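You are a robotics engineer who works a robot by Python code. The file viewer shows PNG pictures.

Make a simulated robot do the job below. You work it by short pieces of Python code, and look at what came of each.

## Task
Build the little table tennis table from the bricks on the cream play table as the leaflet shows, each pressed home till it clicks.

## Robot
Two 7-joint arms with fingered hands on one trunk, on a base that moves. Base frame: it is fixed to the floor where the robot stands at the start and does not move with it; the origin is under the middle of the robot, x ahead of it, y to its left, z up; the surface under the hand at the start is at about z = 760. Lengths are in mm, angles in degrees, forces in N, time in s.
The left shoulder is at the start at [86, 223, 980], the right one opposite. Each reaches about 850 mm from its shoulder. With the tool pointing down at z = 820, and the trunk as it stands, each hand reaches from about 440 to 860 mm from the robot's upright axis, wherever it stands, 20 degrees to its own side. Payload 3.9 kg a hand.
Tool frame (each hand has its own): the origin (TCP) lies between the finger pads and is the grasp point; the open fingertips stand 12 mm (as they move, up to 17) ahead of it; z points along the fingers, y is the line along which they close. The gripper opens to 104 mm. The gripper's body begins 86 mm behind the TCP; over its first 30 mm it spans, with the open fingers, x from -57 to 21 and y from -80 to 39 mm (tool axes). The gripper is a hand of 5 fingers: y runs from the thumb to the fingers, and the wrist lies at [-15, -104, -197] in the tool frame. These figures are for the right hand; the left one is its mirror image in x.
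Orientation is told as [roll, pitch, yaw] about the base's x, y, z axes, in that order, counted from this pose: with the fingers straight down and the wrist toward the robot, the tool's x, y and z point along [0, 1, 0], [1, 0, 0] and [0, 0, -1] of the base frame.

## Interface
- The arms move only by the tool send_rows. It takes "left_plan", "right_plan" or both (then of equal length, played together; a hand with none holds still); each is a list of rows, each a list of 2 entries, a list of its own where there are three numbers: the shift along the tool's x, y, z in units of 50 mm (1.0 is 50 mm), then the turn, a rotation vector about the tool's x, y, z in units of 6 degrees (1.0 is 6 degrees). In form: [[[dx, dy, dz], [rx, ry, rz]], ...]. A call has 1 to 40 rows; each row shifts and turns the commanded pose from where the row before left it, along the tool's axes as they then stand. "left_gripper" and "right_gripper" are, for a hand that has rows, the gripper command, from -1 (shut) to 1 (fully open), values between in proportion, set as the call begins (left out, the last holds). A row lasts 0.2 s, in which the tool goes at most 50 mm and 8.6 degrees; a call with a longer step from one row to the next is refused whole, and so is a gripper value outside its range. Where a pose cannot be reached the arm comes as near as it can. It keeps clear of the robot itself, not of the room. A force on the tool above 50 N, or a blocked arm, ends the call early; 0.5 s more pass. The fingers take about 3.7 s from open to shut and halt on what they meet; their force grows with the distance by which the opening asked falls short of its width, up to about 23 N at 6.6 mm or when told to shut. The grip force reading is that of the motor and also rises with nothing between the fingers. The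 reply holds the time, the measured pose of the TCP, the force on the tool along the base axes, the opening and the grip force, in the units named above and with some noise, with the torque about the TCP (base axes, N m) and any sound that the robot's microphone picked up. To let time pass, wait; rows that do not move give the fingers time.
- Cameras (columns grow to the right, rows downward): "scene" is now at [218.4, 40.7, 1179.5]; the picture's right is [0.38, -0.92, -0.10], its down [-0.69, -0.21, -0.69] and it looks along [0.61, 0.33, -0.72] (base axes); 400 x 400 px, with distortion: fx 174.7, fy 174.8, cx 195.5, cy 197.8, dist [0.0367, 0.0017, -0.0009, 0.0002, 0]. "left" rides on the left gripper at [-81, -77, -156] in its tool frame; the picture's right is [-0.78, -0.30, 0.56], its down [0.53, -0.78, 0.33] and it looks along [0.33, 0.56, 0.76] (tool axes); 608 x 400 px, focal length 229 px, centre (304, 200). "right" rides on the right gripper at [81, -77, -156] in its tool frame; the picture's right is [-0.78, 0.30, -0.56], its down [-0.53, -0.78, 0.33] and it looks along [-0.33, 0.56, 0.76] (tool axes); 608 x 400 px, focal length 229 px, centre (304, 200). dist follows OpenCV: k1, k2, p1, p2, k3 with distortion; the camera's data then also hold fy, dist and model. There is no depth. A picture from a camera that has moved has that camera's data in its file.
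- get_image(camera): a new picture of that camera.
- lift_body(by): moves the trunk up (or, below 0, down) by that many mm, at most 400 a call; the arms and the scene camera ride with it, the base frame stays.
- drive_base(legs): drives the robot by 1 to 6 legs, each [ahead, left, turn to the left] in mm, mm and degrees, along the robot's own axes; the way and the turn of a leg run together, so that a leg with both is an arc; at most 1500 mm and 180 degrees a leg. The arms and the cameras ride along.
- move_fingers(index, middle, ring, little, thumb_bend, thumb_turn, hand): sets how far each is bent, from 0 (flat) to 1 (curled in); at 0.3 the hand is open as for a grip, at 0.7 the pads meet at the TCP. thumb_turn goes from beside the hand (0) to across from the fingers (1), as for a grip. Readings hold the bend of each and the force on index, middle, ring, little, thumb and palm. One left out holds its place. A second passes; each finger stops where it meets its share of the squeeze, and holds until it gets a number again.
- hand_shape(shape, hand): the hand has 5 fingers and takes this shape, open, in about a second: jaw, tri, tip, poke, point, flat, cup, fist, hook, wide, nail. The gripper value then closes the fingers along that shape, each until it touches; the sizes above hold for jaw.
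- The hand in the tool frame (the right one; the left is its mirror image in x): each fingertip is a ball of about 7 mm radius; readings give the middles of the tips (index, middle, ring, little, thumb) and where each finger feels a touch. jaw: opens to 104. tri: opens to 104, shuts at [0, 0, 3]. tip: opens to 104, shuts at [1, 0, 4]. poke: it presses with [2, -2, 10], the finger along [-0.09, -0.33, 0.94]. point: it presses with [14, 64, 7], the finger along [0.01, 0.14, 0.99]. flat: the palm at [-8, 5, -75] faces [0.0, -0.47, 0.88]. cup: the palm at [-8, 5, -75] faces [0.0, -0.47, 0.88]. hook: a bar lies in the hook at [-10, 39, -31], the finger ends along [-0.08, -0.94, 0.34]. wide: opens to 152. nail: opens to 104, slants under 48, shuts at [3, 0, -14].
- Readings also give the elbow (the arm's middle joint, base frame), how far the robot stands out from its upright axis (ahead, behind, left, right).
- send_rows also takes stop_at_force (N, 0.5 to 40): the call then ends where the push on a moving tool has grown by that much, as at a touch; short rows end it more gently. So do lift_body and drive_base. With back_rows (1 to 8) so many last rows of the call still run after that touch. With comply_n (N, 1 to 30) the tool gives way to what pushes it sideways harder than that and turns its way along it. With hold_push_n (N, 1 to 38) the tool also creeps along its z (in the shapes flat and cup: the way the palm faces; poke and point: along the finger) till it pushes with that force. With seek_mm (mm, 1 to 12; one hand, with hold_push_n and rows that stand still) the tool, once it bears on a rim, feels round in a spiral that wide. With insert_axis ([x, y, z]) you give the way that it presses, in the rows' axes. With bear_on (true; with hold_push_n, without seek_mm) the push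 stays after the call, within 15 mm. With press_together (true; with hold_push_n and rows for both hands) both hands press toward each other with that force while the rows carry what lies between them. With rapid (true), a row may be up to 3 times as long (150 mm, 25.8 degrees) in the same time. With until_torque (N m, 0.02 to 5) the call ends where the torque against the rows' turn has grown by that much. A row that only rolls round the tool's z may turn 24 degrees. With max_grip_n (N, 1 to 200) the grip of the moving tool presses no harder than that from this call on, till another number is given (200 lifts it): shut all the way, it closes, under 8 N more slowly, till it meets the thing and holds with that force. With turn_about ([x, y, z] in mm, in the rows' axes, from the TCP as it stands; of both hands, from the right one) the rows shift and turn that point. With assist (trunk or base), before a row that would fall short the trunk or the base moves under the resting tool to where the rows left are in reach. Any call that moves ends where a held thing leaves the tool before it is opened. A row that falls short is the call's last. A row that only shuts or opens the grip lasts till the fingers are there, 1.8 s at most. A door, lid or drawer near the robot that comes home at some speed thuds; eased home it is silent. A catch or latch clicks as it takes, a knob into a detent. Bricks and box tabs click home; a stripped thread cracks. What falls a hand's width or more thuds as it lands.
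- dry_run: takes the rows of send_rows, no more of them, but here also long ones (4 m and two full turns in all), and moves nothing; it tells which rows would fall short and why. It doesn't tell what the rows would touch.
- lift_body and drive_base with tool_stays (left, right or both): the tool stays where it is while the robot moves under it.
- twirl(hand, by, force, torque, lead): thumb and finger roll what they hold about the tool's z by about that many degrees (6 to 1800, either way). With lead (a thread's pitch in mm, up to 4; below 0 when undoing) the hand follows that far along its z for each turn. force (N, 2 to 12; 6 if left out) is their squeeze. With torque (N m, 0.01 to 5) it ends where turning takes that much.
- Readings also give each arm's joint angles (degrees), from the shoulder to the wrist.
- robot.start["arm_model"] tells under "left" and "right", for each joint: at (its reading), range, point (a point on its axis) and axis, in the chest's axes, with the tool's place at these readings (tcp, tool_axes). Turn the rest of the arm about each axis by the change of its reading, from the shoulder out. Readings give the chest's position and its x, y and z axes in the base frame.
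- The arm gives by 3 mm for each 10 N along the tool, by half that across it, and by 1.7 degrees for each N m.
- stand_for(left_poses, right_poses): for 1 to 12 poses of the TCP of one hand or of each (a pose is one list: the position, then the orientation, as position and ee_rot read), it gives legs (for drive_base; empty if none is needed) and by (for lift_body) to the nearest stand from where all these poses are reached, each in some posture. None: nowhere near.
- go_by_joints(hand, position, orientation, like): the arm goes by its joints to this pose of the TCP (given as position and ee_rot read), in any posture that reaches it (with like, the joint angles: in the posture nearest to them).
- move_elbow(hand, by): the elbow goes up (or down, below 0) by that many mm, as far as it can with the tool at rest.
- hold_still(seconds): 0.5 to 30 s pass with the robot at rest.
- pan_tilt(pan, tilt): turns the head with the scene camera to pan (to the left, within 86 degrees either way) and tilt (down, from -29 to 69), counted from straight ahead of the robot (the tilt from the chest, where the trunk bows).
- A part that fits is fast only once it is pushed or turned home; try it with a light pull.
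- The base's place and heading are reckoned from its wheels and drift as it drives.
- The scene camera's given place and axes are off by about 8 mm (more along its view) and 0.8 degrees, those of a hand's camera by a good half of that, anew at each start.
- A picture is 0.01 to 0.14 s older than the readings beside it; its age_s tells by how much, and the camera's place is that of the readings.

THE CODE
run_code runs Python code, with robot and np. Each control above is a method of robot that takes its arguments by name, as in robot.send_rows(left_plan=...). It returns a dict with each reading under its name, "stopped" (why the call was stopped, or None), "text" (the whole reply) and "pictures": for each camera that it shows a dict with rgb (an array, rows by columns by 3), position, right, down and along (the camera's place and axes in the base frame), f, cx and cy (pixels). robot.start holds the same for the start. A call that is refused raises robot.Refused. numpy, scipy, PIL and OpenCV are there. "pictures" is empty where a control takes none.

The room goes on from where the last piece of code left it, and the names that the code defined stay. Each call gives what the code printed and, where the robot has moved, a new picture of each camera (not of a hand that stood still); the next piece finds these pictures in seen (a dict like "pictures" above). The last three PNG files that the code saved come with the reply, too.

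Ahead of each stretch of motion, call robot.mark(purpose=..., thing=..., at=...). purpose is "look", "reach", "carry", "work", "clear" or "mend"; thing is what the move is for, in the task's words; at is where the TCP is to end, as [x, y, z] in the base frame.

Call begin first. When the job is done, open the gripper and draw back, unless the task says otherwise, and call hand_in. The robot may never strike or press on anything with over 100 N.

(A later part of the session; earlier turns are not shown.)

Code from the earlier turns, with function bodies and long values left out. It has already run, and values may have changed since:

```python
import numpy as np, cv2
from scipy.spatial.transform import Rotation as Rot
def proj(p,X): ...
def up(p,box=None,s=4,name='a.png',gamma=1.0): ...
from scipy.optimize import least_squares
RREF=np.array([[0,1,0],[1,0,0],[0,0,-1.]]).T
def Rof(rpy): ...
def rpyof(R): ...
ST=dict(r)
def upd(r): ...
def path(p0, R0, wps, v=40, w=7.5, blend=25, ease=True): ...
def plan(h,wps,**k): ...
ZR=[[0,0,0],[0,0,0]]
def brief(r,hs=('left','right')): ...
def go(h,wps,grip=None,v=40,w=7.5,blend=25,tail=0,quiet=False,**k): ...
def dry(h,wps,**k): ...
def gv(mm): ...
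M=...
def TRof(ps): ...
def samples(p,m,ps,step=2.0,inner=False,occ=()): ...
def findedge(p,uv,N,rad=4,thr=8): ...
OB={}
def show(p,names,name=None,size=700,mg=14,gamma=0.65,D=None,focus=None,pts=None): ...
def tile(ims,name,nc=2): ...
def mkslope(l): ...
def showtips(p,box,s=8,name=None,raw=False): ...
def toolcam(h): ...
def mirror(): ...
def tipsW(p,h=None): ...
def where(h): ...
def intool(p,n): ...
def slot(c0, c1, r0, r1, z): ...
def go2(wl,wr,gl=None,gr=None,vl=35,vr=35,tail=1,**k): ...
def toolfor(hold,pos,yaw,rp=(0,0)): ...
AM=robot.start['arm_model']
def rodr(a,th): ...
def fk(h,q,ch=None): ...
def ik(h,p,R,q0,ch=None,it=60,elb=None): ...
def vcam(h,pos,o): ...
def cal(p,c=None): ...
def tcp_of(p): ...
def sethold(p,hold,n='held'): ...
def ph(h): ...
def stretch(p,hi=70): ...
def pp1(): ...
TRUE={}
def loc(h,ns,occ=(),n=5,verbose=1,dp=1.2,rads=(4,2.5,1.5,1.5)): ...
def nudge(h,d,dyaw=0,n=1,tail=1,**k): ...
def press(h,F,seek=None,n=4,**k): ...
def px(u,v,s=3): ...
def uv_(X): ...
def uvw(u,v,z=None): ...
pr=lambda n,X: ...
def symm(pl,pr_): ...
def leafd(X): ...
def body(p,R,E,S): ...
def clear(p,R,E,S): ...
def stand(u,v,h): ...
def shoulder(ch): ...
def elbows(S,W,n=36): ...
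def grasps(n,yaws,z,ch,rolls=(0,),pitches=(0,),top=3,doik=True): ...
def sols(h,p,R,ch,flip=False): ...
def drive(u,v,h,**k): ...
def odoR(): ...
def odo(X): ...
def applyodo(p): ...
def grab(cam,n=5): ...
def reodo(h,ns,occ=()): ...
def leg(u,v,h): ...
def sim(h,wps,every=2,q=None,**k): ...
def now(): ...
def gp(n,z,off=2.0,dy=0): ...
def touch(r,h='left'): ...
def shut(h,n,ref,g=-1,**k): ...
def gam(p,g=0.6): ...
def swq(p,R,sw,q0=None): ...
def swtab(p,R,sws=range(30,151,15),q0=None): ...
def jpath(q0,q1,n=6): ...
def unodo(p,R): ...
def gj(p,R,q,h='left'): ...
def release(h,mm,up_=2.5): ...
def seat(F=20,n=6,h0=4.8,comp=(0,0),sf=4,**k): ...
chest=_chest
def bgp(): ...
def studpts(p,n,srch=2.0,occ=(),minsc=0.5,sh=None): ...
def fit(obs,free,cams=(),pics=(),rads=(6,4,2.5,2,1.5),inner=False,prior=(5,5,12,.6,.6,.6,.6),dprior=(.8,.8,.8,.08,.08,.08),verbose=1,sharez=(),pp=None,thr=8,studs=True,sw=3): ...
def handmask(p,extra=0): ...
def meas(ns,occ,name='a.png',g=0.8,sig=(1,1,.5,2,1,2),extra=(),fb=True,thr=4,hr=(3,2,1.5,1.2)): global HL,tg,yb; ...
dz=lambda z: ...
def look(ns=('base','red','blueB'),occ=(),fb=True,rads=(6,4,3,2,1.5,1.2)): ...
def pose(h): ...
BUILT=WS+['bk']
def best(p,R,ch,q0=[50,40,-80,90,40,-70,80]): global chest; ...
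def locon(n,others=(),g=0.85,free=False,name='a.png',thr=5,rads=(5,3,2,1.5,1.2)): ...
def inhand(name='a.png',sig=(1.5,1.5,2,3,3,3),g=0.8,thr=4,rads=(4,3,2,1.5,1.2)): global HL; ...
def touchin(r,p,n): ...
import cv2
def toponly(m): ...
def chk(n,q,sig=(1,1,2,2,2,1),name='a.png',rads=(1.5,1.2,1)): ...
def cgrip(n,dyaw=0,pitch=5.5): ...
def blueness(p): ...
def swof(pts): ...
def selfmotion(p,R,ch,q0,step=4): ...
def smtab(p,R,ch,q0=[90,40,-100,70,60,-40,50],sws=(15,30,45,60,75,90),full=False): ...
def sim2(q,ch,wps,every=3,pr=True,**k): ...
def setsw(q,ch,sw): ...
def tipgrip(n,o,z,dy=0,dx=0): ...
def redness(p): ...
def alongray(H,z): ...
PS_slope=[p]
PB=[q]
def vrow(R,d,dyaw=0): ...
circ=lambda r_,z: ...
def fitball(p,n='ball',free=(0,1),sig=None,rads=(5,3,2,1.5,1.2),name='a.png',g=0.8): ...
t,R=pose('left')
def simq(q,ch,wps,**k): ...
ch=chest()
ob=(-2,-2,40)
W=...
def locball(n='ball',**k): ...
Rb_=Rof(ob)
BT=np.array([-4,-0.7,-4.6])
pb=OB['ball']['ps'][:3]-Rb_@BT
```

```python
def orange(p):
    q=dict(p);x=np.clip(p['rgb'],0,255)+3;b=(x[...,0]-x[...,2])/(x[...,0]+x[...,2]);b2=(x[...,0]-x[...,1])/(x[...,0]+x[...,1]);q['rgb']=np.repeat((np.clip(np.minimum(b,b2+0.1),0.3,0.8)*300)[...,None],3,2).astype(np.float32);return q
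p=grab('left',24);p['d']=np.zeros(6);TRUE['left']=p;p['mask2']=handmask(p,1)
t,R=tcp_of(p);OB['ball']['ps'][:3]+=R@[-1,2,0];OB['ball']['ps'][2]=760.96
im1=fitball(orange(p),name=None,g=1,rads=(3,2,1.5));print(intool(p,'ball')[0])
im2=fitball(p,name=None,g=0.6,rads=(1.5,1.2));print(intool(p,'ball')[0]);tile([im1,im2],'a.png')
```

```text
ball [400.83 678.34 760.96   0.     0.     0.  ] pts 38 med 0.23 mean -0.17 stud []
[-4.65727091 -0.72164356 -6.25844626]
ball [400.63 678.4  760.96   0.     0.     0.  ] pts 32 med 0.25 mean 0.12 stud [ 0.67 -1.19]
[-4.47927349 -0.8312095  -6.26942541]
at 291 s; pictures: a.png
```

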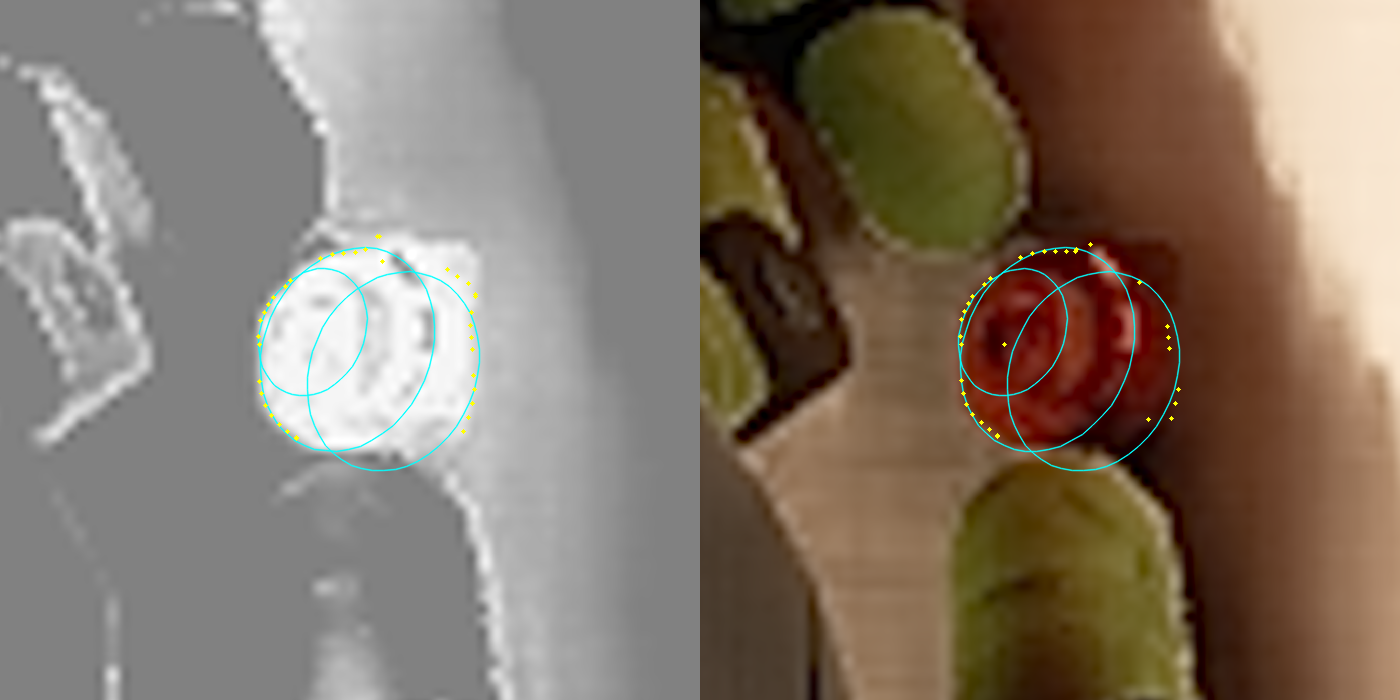

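```python
def relmove(pa,pb_):
    qa=cal(pa);ga=np.clip(pa['rgb'].mean(2),0,255).astype(np.uint8);gb=np.clip(pb_['rgb'].mean(2),0,255).astype(np.uint8)
    mk=np.zeros_like(ga);mk[5:245,340:600]=255;f0=cv2.goodFeaturesToTrack(ga,200,0.03,5,mask=mk);f1,st,_=cv2.calcOpticalFlowPyrLK(ga,gb,f0,None,winSize=(13,13));f0=f0[st[:,0]>0,0];f1=f1[st[:,0]>0,0]
    A=uvw(536,0,763);nrm=np.cross(uvw(686,0,1027)-A,uvw(536,100,763)-A)
    d=qa['along']+((f0[:,:1]-qa['cx'])*qa['right']+(f0[:,1:]-qa['cy'])*qa['down'])/qa['f'];X=qa['position']+d*((A-qa['position'])@nrm/(d@nrm))[:,None]
    t,R=tcp_of(pa);u0=proj(qa,X)
    f=lambda x:np.r_[(proj(qa,Rot.from_rotvec(np.radians(x[3:])).inv().apply(X-t-x[:3])+t)-u0-(f1-f0)).ravel(),x[3:]*0.5]
    s=least_squares(f,np.zeros(6),loss='soft_l1',f_scale=.2);print('moved',np.round(s.x,2),len(f0),np.median(np.abs(s.fun)).round(2));return s.x
p0=p;r=press('left',2.5,n=3);p1_=grab('left',12);p1_['d']=np.zeros(6);relmove(p0,p1_)
t,R=pose('left')
r=upd(robot.send_rows(left_plan=[vrow(R,[0,0,3.2]),ZR]));print(r['left_position'],r['left_ft_force']);p2_=grab('left',12);p2_['d']=np.zeros(6);relmove(p1_,p2_);relmove(p0,p2_)
p2_['mask2']=handmask(p2_,1);fitball(orange(p2_),g=1,rads=(3,2,1.5));print(intool(p2_,'ball')[0])
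```

```text
t 291.6 stopped: None
left [391.2, 679.1, 752.8] [-2.2, -2.2, 40.4] F [-0.9, -0.2, 1.0] T [-0.04, 0.01, -0.02] gap 19.0 gf 0.1 ff [0.0, 0.0, 0.1, 0.1, 1.7, 0.0]
   tips [[-3.1, 16.5, -13.1], [9.8, -3.7, -47.0], [25.4, -6.7, -54.8], [35.4, -8.0, -62.0], [-2.0, -17.0, -15.6]] 
   q [13.0, 84.6, -86.3, 77.2, -41.4, -22.1, 171.1] elbow [206.1, 567.7, 1232.0]
  >> left_mean force: [0.0, 0.03, 0.24]
  >> left_touch: [-, -, -, -, [0.7, -18.9, -7.9]]
  >> right_mean force: [0.12, -0.12, -0.08]
  >> left joints allow a turn about the tool's z of: [0.0, -150.0]
moved [ 0.33 -0.21 -2.05  0.01 -0.07 -0.06] 189 0.07
[392.6, 679.9, 755.4] [0.1, -0.3, -0.2]
moved [-0.79  0.63  3.85  0.31 -0.05  0.21] 184 0.15
moved [-0.14  0.19  0.82  0.03  0.    0.02] 197 0.06
ball [400.78 679.23 760.96   0.     0.     0.  ] pts 39 med 0.26 mean 0.09 stud []
[-4.89184519 -0.896287   -5.74675121]
at 292 s; pictures: scene, a.png
```

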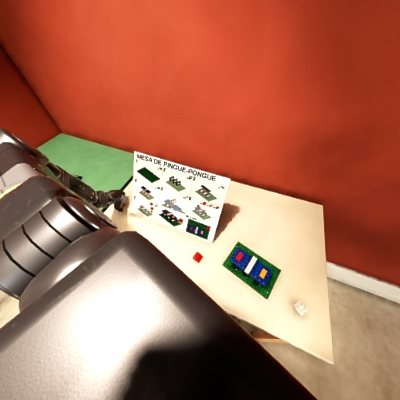

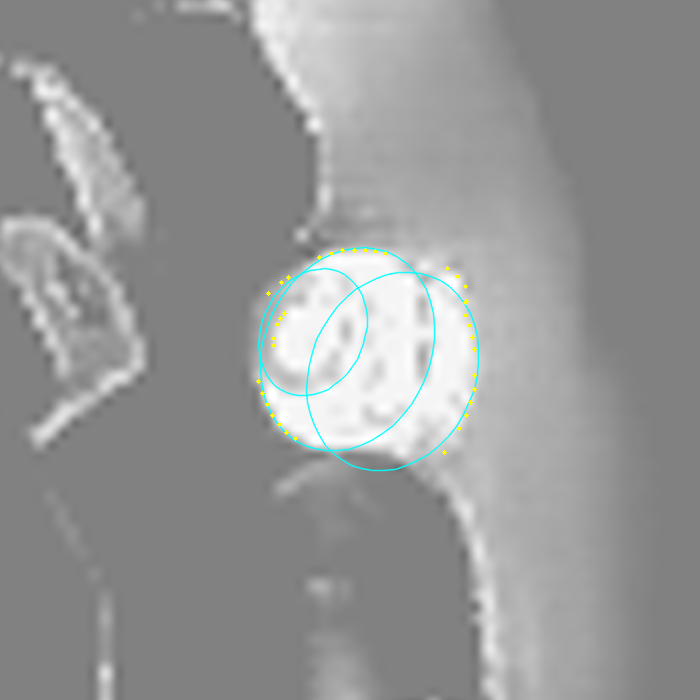

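```python
r=upd(robot.send_rows(left_plan=[ZR],left_gripper=-1,max_grip_n=7));brief(r,['left'])
p3_=grab('left',12);p3_['d']=np.array([0,0,1.4,0,0,0.]);p3_['mask2']=handmask(p3_,1);TRUE['left']=p3_
im1=fitball(orange(p3_),g=1,rads=(3,2,1.5),name=None);print(intool(p3_,'ball')[0]);im2=fitball(p3_,name=None,g=0.6,rads=(1.5,1.2));print(intool(p3_,'ball')[0]);tile([im1,im2],'a.png')
```

```text
t 293.5 stopped: None
left [391.1, 679.2, 757.5] [-2.2, -2.3, 40.4] F [0.0, -0.8, 1.7] T [-0.02, 0.0, -0.03] gap 9.6 gf 6.7 ff [5.8, 0.0, 0.0, 0.0, 5.8, 0.2]
   tips [[-4.4, 10.4, -13.1], [8.0, -3.1, -51.0], [25.5, -7.0, -59.0], [36.4, -8.2, -65.5], [-2.9, -14.4, -15.3]] 
   q [13.0, 85.3, -86.2, 77.9, -41.1, -22.1, 170.9] elbow [206.0, 572.0, 1237.3]
  >> left_mean force: [-0.08, 0.16, 0.8]
  >> left_touch: [[-5.0, 7.3, -8.3], -, -, -, [-5.3, -9.0, -7.6]]
  >> right_mean force: [0.03, 0.01, -0.19]
  >> left joints allow a turn about the tool's z of: [0.0, -150.0]
ball [398.84 677.85 760.96   0.     0.     0.  ] pts 29 med 0.45 mean -0.28 stud []
[-4.74325545 -1.93998572 -2.96237551]
ball [399.36 677.97 760.96   0.     0.     0.  ] pts 27 med 0.20 mean -0.02 stud []
[-4.98786504 -1.46013913 -2.93433463]
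at 293 s; pictures: scene, left, a.png
```

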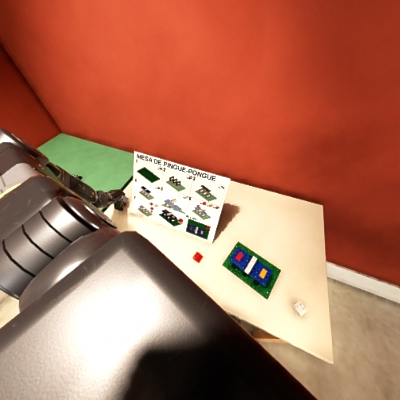

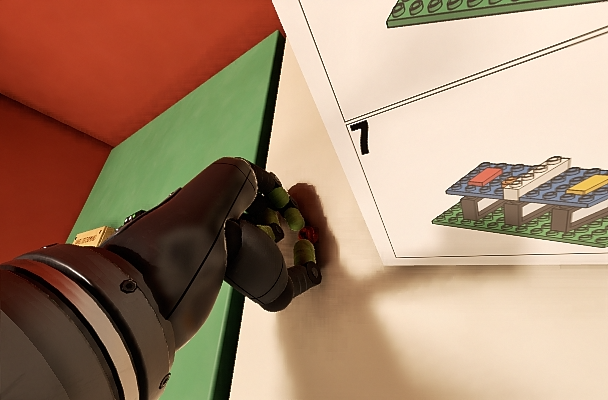

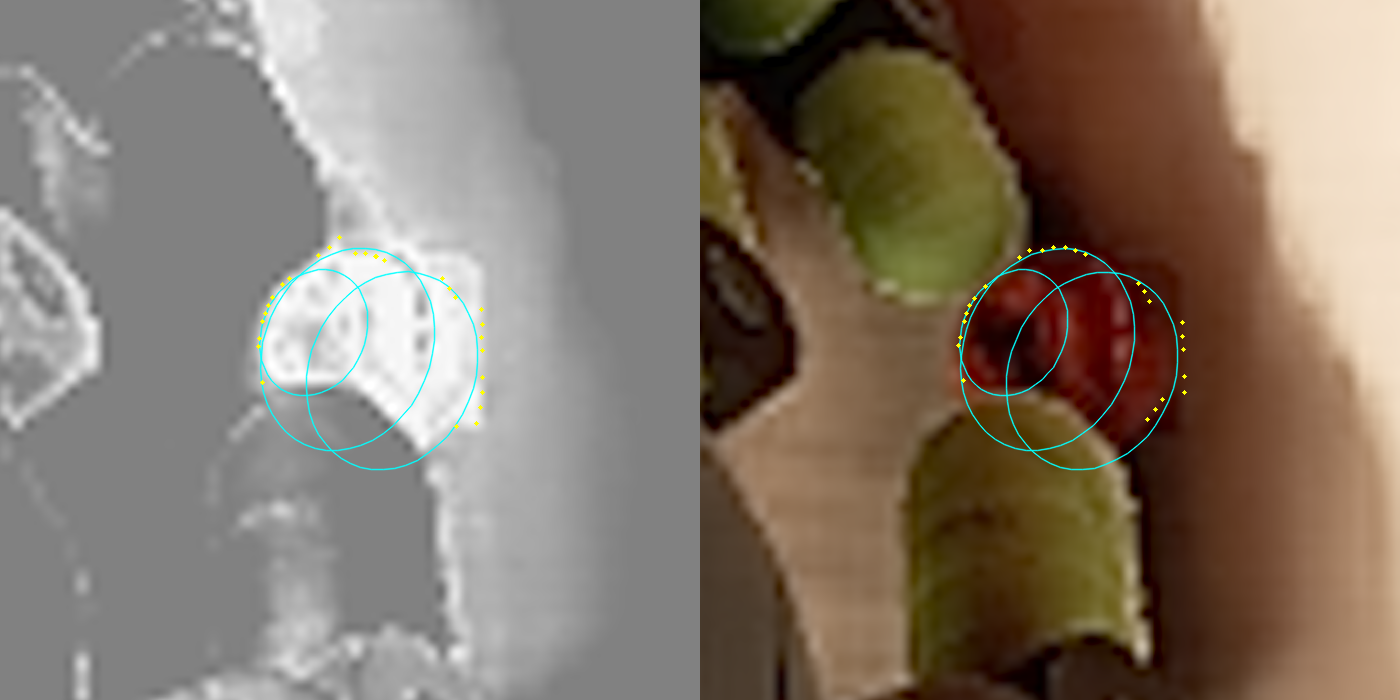

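```python
SL=(4,4,2,2,51.2);DY=0;tg=slot(*SL);yb=OB['base']['ps'][5]
OB['ball']['ps'][5]=40.2;OB['held'].update(m=M['ball'],ps=OB['ball']['ps'].copy(),inner=False);HL=intool(p3_,'held');ph(HL)
t,R=pose('left');robot.mark(purpose='carry',thing='orange round 1x1 (ball)',at=unodo(*toolfor(HL,tg,yb))[0].tolist())
r=go('left',[(t+[0,0,16],None)],v=5,blend=0,tail=1)
p=grab('left',20);p['d']=p3_['d'].copy();p['mask2']=handmask(p,1);sethold(p,HL)
im1=fitball(p,'held',name=None,g=0.7,rads=(3,2,1.5,1.2));print(intool(p,'held')[0]);im2=up(p,(275,200,345,270),10,None,0.55);tile([im1,im2],'a.png')
```

```text
in tool [-4.99 -1.46 -2.93] obj rpy at tool ref [2.21 2.22 0.  ]
t 294.9 stopped: None
left [392.8, 680.9, 774.2] [-2.2, -2.2, 40.4] F [0.3, -0.4, 0.4] T [0.02, 0.0, 0.0] gap 9.0 gf 7.0 ff [6.6, 0.0, 0.0, 0.0, 6.8, 0.0]
   tips [[-2.4, 10.9, -13.5], [8.0, -2.9, -59.0], [25.6, -5.1, -64.7], [36.9, -4.9, -70.3], [-2.9, -14.4, -15.3]] 
   q [13.4, 88.0, -85.8, 81.0, -38.8, -21.9, 168.5] elbow [202.7, 569.8, 1246.4]
  >> left_touch: [[-4.5, 6.3, -6.3], -, -, -, [-5.1, -9.4, -7.3]]
  >> left joints allow a turn about the tool's z of: [0.0, -160.0]
held [400.86 678.13 776.15   0.12  -0.02  40.21] pts 31 med 0.25 mean 0.20 stud [-0.05 -1.21]
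[-4.64617415 -1.44922707 -2.94634312]
at 295 s; pictures: scene, left, a.png
```

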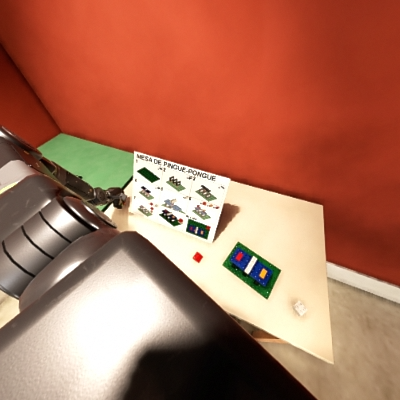

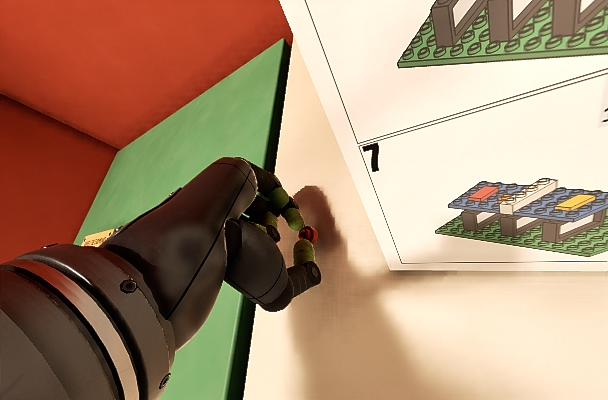

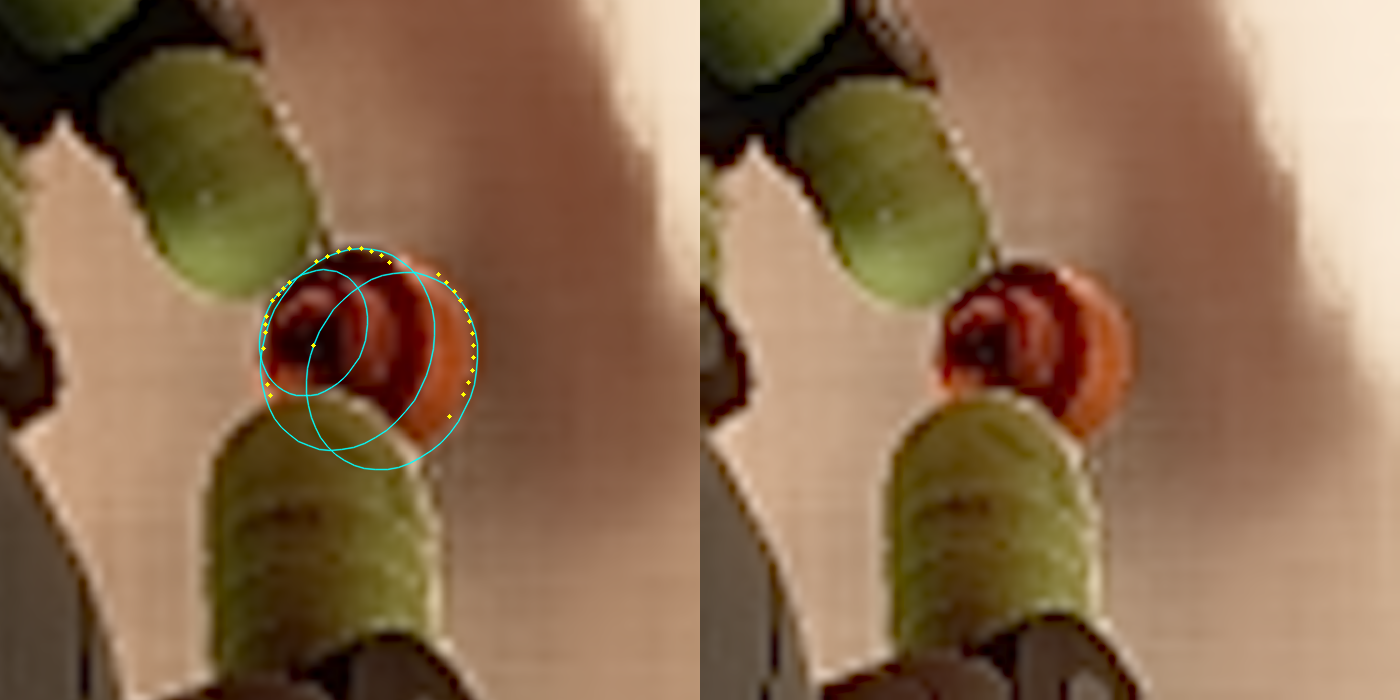

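```python
HL=(np.array([-4.7,-1.4,-3.0]),RREF.T@Rot.from_euler('xyz',[3.5,2.2,0],degrees=True).as_matrix())
p1,R1=toolfor(HL,tg+[0,3,21],yb);t,R=pose('left')
W=[(t+[-5,0,35],None),(uvw(465,500,828),(0,-1,52)),(uvw(440,140,842),(-1,2,25)),(p1+[0,30,22],R1),(p1,R1)];print(simq(ST['left_joint angles'],chest(),W));print(len(plan('left',W,v=30)))
r=go('left',W,v=30,tail=1);now()
def measb(g=0.7,rads=(2,1.5,1.2)):
    global HL,tg,yb
    p=grab('left',16);p['mask2']=handmask(p,1);p['mask']=handmask(p,5);sethold(p,HL);pg=gam(p,0.85);ns=['base','b2','b1','nt']
    Db=fit([(pg,k,BUILT+['held']) for k in ns],{'base':[0,1,5]},pics=[pg],dprior=(2,2,1.2,.1,.1,.15),rads=(5,3,2,1.5,1.2),thr=6);p['d']=pg['d'];TRUE['left']=p
    sethold(p,HL);q=cal(p);tn,Rn=TRof(OB['nt']['ps']);mk=p['mask2'].astype(np.uint8)
    if OB['held']['ps'][2]-slot(*SL)[2]<12:cv2.fillConvexPoly(mk,cv2.convexHull(np.round(proj(q,M['net']['V'][1::2]@Rn.T+tn)).astype(np.int32)),1);p['mask2']=cv2.dilate(mk,np.ones((3,3)))>0
    im=fitball(p,'held',name=None,g=g,rads=rads,sig=(.7,.7));HL=intool(p,'held');ph(HL)
    tg=slot(*SL);yb=OB['base']['ps'][5];print('ERR',np.round(OB['held']['ps']-np.r_[tg,0,0,yb],2));tile([show(pg,['b1','b2','nt','rt','yt'],D=Db,focus=['base']),im],'a.png');return p
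p=measb()
```

```text
(array([ 32.85742142,  30.37174133, -83.52465194, 118.47613831,  -2.82824661, -85.84903737,  87.89449833]), 43, array([ 75,  47,  57,   5, 126,  23,   4]), 0, 9, 124)
27
t 301.5 stopped: None
left [486.9, 58.7, 834.4] [-3.5, -1.6, -0.2] F [-0.8, -0.4, -0.2] T [0.0, -0.04, 0.02] gap 8.0 gf 7.2 ff [6.0, 0.0, 0.0, 0.0, 6.3, 0.0]
   tips [[-2.4, 10.9, -13.5], [8.0, -2.9, -59.0], [25.6, -5.1, -64.7], [37.6, -5.0, -70.7], [-4.1, -14.2, -15.4]] 
   q [32.2, 30.7, -83.4, 119.1, -3.0, -86.1, 87.8] elbow [344.6, 389.2, 1035.3]
  >> left_touch: [[-4.3, 6.9, -7.5], -, -, -, [-6.4, -9.2, -8.1]]
  >> left joints allow a turn about the tool's z of: [90.0, -60.0]
tcp [491.6  61.7 833.5] [-3.5 -1.8 -0.3] uv [490. -75. 834.] elbow uv [ 445.  282. 1035.] clear [102. 394.] chest z 1279.6
l base 167 0.19 0.69; l base* 19 0.14 0.89; l b2 151 0.15 0.89; l b2* 14 0.07 0.93; l b1 20 0.22 0.90; l nt 36 0.13 0.97; l nt* 3 0.29 0.67
base [519.09  28.61 760.96   0.     0.    -0.36] sd [2.01 2.03 0.15]
pic left [ 0.35  0.26  0.42 -0.16  0.02  0.  ] sd [2.   2.   0.11 0.04 0.04 0.15]
held [490.7   56.36 836.96  -0.12   0.46  -0.44] pts 29 med 0.22 mean 0.06 stud []
in tool [-5.33 -1.05 -2.95] obj rpy at tool ref [3.5 2.2 0. ]
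ERR [-4.53  3.6  18.4  -0.12  0.46 -0.09]
at 302 s; pictures: scene, left, a.png
```

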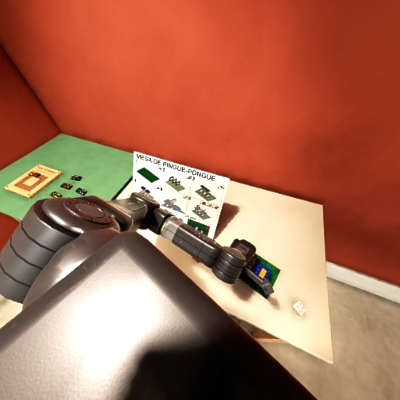

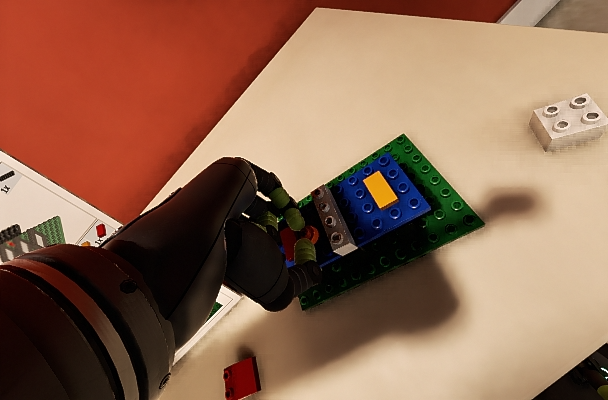

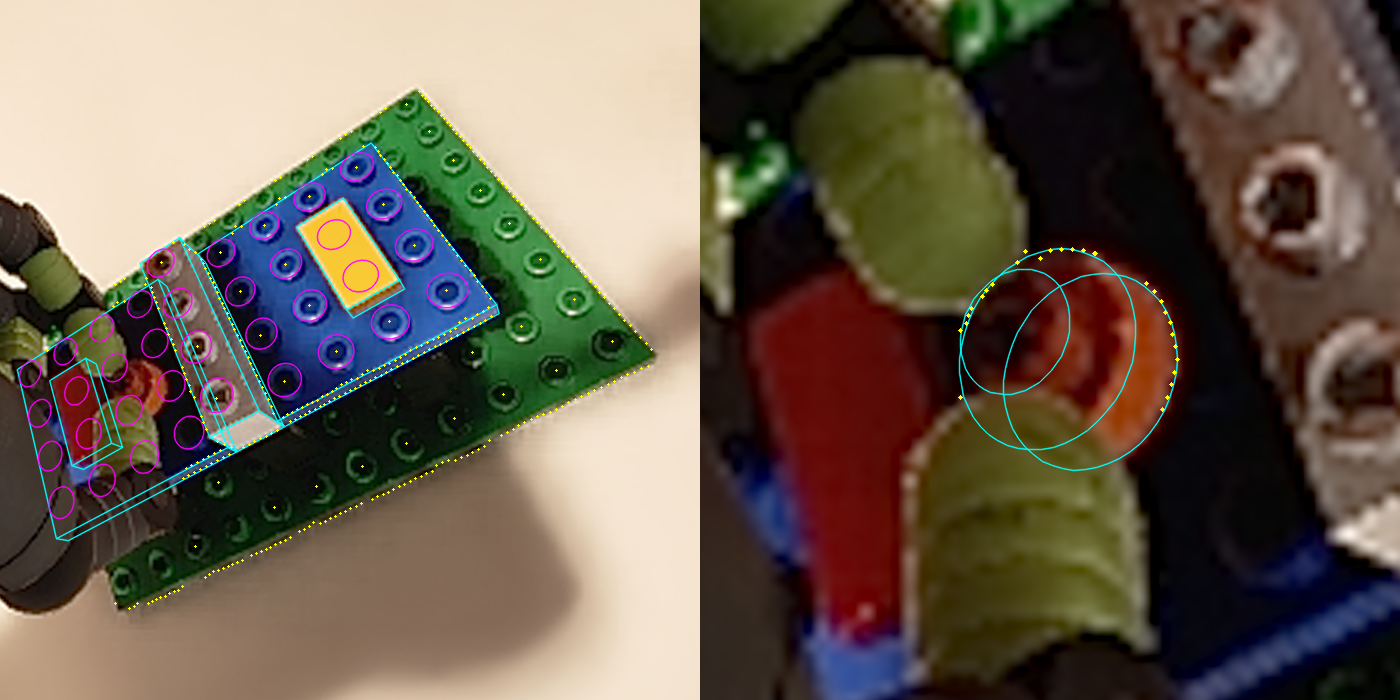

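```python
PS_slope.append(p)
p1,R1=toolfor(HL,tg+[0,1.3,7.5],yb)
r=go('left',[(p1,R1)],v=5,tail=1,quiet=True);print(r['left_ft_force'],r['left_finger forces'],touch(r))
p=measb()
```

```text
[0.1, 0.1, -0.2] [5.9, 0.0, 0.0, 0.1, 6.4, 0.0] [[-4.9, 6.8, -6.5], None, None, None, [-5.7, -8.9, -7.3]]
l base 165 0.07 0.84; l base* 19 0.13 0.89; l b2 157 0.16 0.91; l b2* 13 0.10 1.00; l b1 9 0.08 1.00; l nt 34 0.17 0.91; l nt* 4 0.34 0.88
base [515.95  28.84 760.96   0.     0.    -0.46] sd [2.01 2.03 0.15]
pic left [ 0.36  0.3  -0.11 -0.15  0.06  0.  ] sd [2.   2.   0.09 0.04 0.03 0.15]
held [491.31  53.22 826.41   0.24   0.21  -0.47] pts 11 med 0.19 mean 0.01 stud []
in tool [-5.45 -1.25 -2.95] obj rpy at tool ref [ 3.5  2.2 -0. ]
ERR [-0.83  0.19  7.85  0.24  0.21 -0.01]
at 303 s; pictures: scene, left, a.png
```

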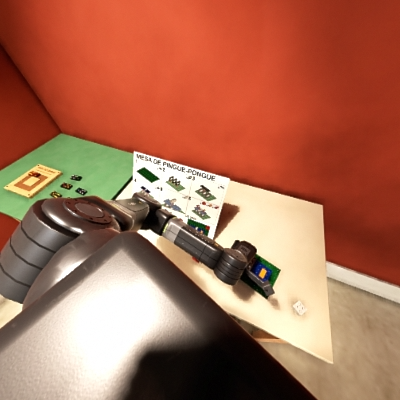

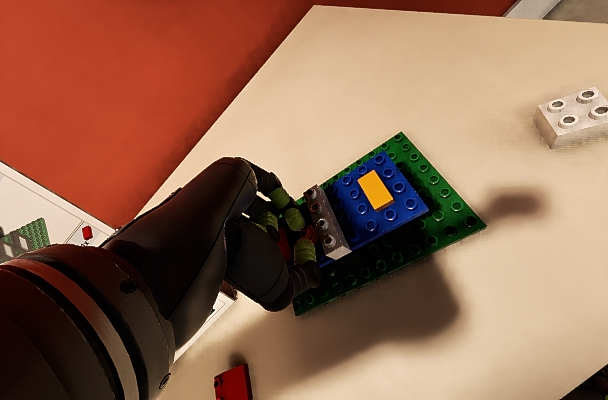

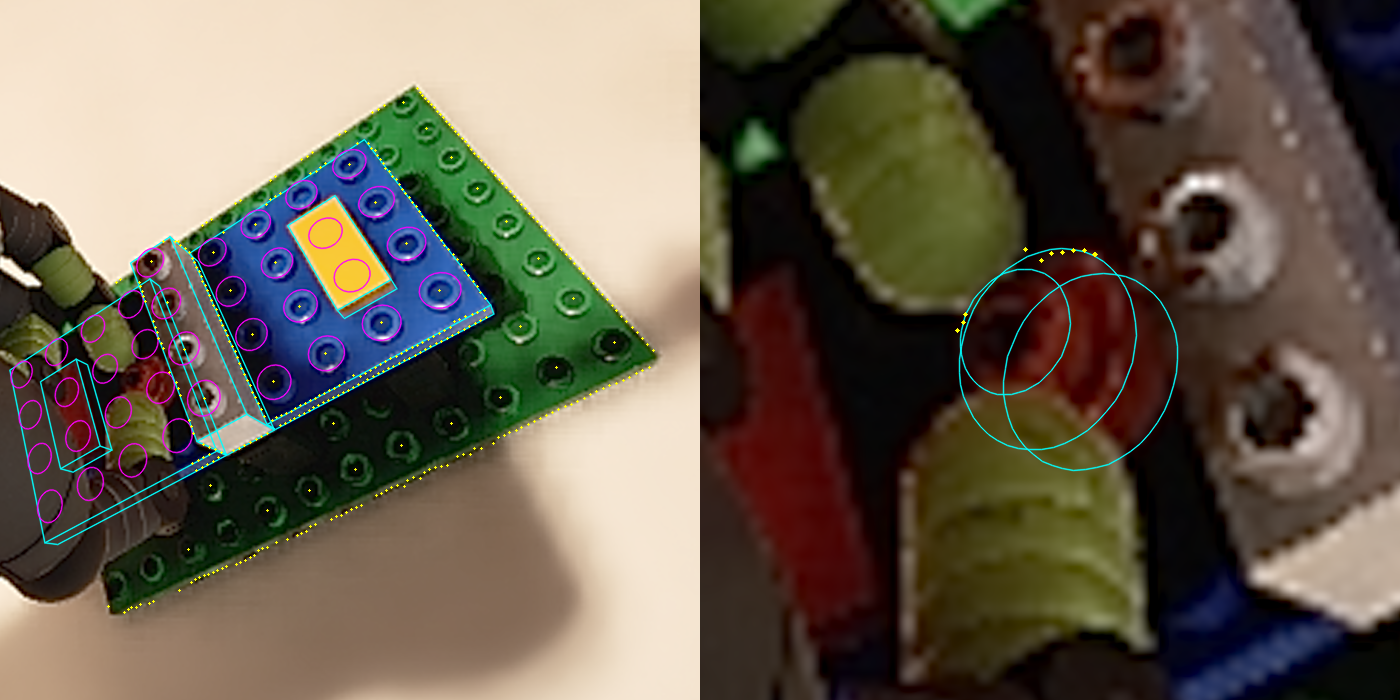

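```python
t,R=pose('left')
r=upd(robot.send_rows(left_plan=[vrow(R,[0.7,0.2,-1.2]),vrow(R,[0,0,-1.2]),ZR]));print(r['left_ft_force'],r['left_finger forces'],touch(r))
p=measb()
```

```text
[1.4, -0.5, 1.1] [5.9, 0.0, 0.1, 0.1, 6.3, 0.0] [[-5.0, 7.4, -6.6], None, None, None, [-5.8, -8.6, -8.0]]
l base 176 0.11 0.73; l base* 18 0.15 0.89; l b2 162 0.16 0.93; l b2* 12 0.09 1.00; l b1 8 0.18 1.00; l nt 34 0.10 0.94; l nt* 4 0.33 0.88
base [518.02  27.73 760.96   0.     0.    -0.39] sd [2.01 2.03 0.15]
pic left [ 0.38  0.29  0.34 -0.15 -0.05  0.  ] sd [2.   2.   0.1  0.04 0.03 0.15]
held [494.05  52.73 824.04   0.19   0.18  -0.45] pts 11 med 0.09 mean -0.02 stud [ 0.33 -1.59]
in tool [-5.39 -1.1  -2.95] obj rpy at tool ref [3.5 2.2 0. ]
ERR [-0.13  0.83  5.48  0.19  0.18 -0.06]
at 304 s; pictures: scene, a.png
```

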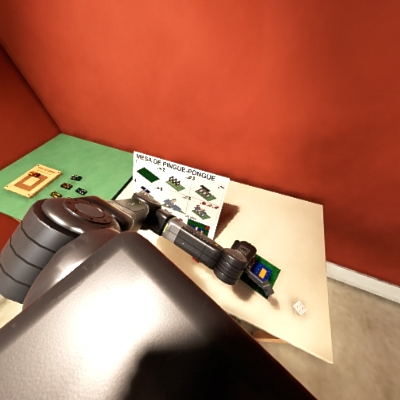

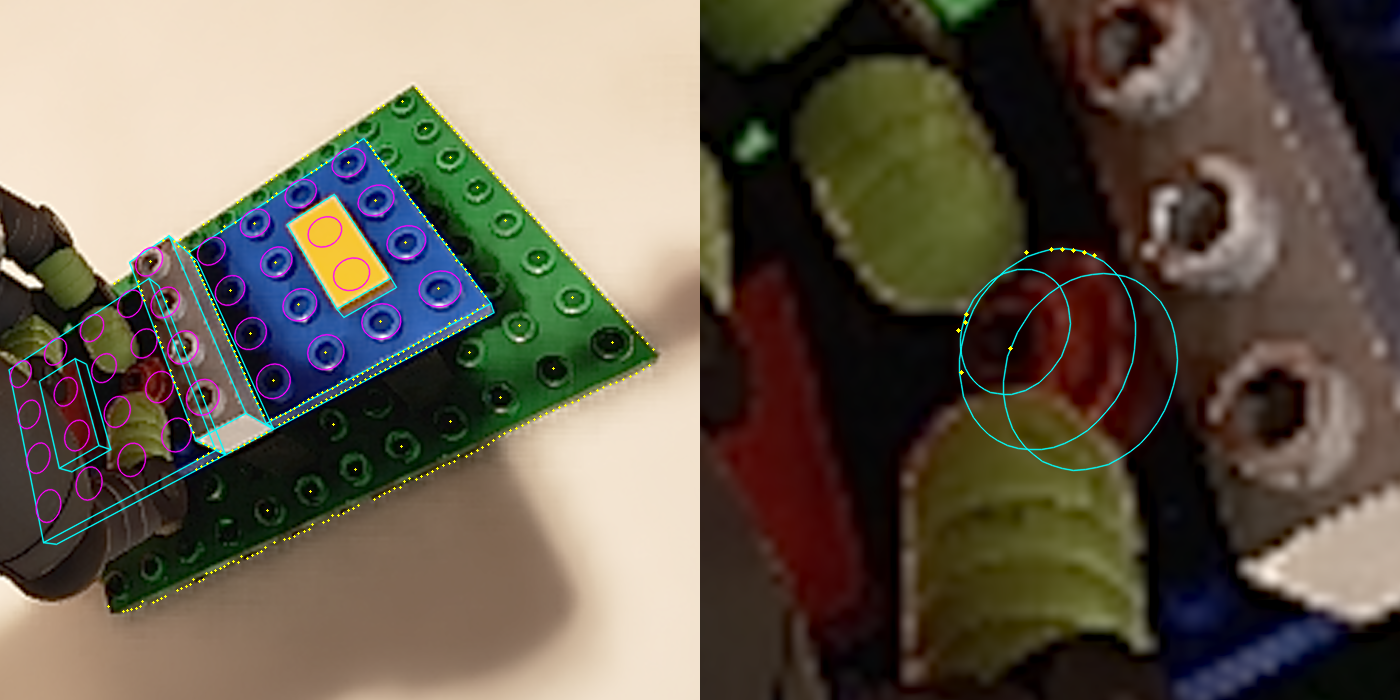

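```python
t,R=pose('left');robot.mark(purpose='work',thing='orange round 1x1 (ball)',at=unodo(t-[0,0,5],R)[0].tolist())
r=upd(robot.send_rows(left_plan=[vrow(R,[0.1,-0.65,0])]+[ZR]*5,hold_push_n=6,insert_axis=(R.T@[0,0,-1]).tolist()));brief(r,['left'])
p=measb()
```

```text
t 304.9 stopped: None
left [492.9, 54.8, 814.4] [-3.3, -2.2, -0.2] F [0.2, 0.5, 4.0] T [-0.04, -0.02, 0.01] gap 9.5 gf 6.6 ff [8.6, 0.1, 0.0, 0.0, 8.4, 0.0]
   tips [[-3.8, 11.2, -13.6], [8.0, -2.9, -59.0], [25.6, -5.1, -64.7], [37.6, -5.0, -70.7], [-3.4, -13.7, -15.7]] 
   q [32.1, 29.5, -84.8, 115.0, -4.5, -83.3, 89.0] elbow [346.2, 381.7, 1031.0]
  >> left_mean force: [0.46, 0.23, 2.85]
  >> left_touch: [[-5.4, 6.2, -7.5], -, -, -, [-4.8, -9.4, -8.2]]
  >> right_mean force: [-0.15, -0.03, -0.2]
  >> left joints allow a turn about the tool's z of: [100.0, -70.0]
l base 177 0.14 0.74; l base* 20 0.17 0.90; l b2 157 0.16 0.88; l b2* 13 0.09 1.00; l b1 6 0.14 1.00; l nt 27 0.08 0.93; l nt* 4 0.29 0.75
base [517.51  27.81 760.96   0.     0.    -0.39] sd [2.01 2.02 0.15]
pic left [ 0.42  0.32 -0.14 -0.13 -0.01  0.  ] sd [2.   2.   0.1  0.04 0.03 0.15]
held [495.73  51.71 817.89   0.08   0.07  -0.49] pts 4 med 0.10 mean -0.02 stud []
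in tool [-5.37  0.09 -2.9 ] obj rpy at tool ref [3.5 2.2 0. ]
ERR [ 2.05 -0.26 -0.67  0.08  0.07 -0.11]
at 305 s; pictures: scene, left, a.png
```

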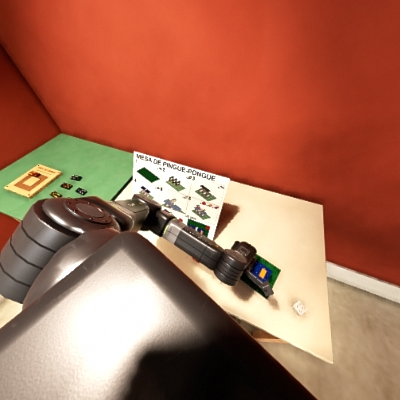

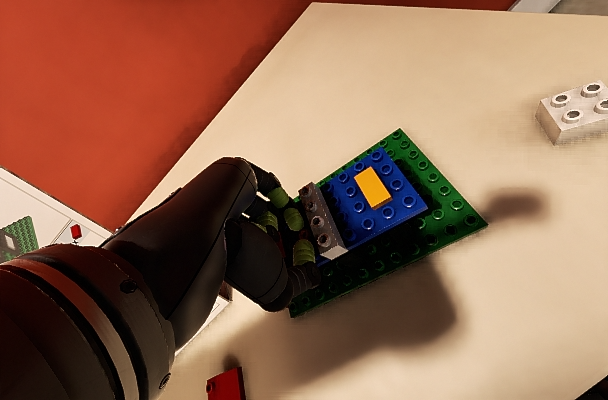

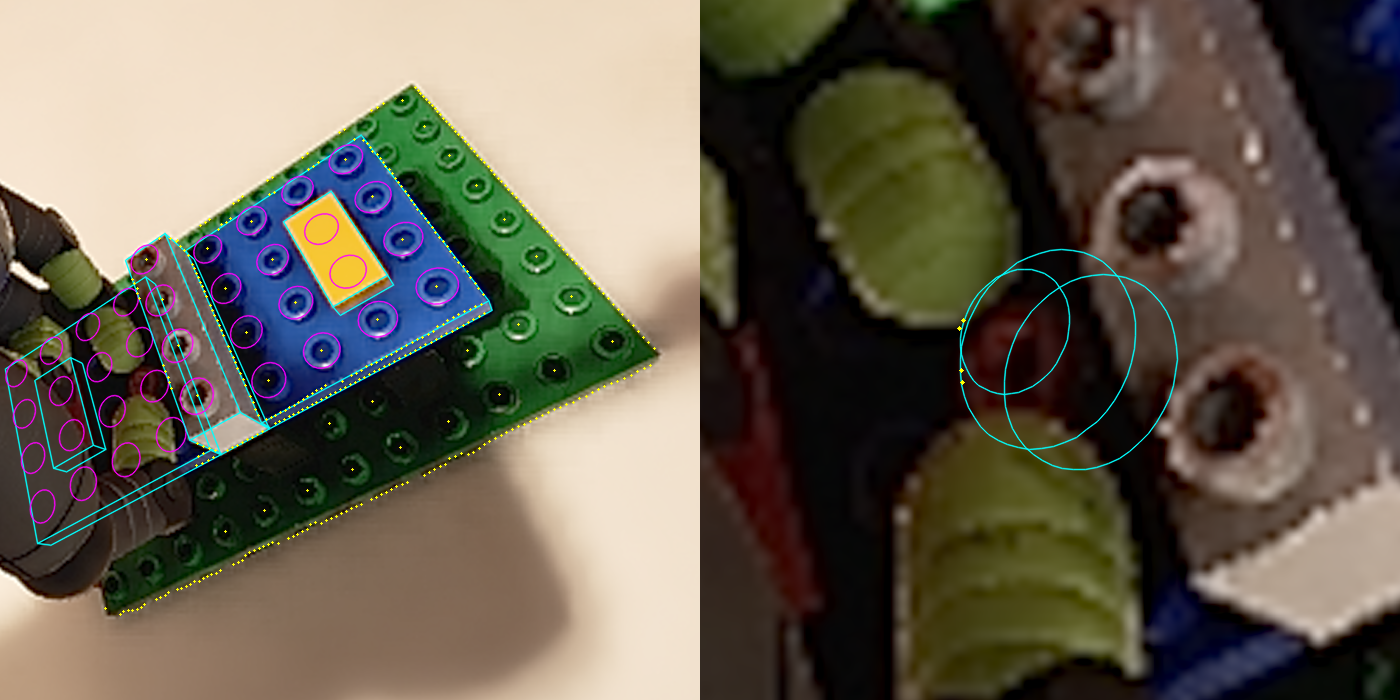

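```python
HL=(np.array([-5.39,-1.1,-2.95]),HL[1]);t,R=pose('left')
r=press('left',11,n=5,insert_axis=(R.T@[0,0,-1]).tolist())
p=measb();pp=grab('left',30);up(np.clip(pp['rgb']*3,0,255),(275,200,345,270),12,'b.png',0.7)
```

```text
t 306.1 stopped: None
left [492.9, 54.4, 815.3] [-3.6, -2.3, -0.4] F [-1.1, 1.6, 11.0] T [-0.07, 0.03, -0.02] gap 10.4 gf 6.7 ff [10.2, 0.0, 0.0, 0.0, 16.1, 0.0]
   tips [[-3.8, 11.2, -13.6], [8.0, -2.9, -59.0], [25.6, -5.1, -64.7], [37.6, -5.0, -70.7], [-2.4, -14.3, -16.0]] 
   q [31.9, 29.6, -84.8, 114.8, -4.8, -82.6, 89.2] elbow [345.4, 382.2, 1028.5]
  >> left_mean force: [-1.17, 0.14, 8.87]
  >> left_touch: [[-4.3, 6.5, -7.6], -, -, -, [-4.7, -10.3, -7.6]]
  >> right_mean force: [0.07, 0.29, -0.01]
  >> left joints allow a turn about the tool's z of: [100.0, -70.0]
  >> heard: click
l base 173 0.11 0.77; l base* 19 0.15 0.87; l b2 160 0.14 0.88; l b2* 13 0.07 0.96; l b1 6 0.16 1.00; l nt 28 0.09 1.00; l nt* 3 0.14 0.83
base [518.7   26.97 760.96   0.     0.    -0.36] sd [2.01 2.02 0.15]
pic left [ 0.39  0.29  1.49 -0.13 -0.    0.  ] sd [2.   2.   0.09 0.04 0.03 0.15]
held [495.2   51.76 816.77  -0.23  -0.14  -0.57] pts 6 med 0.56 mean -0.15 stud [-0.03 -0.04]
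in tool [-4.08 -1.35 -3.05] obj rpy at tool ref [3.5 2.2 0. ]
ERR [ 0.34  0.63 -1.79 -0.23 -0.14 -0.21]
at 306 s; pictures: scene, a.png, b.png
```

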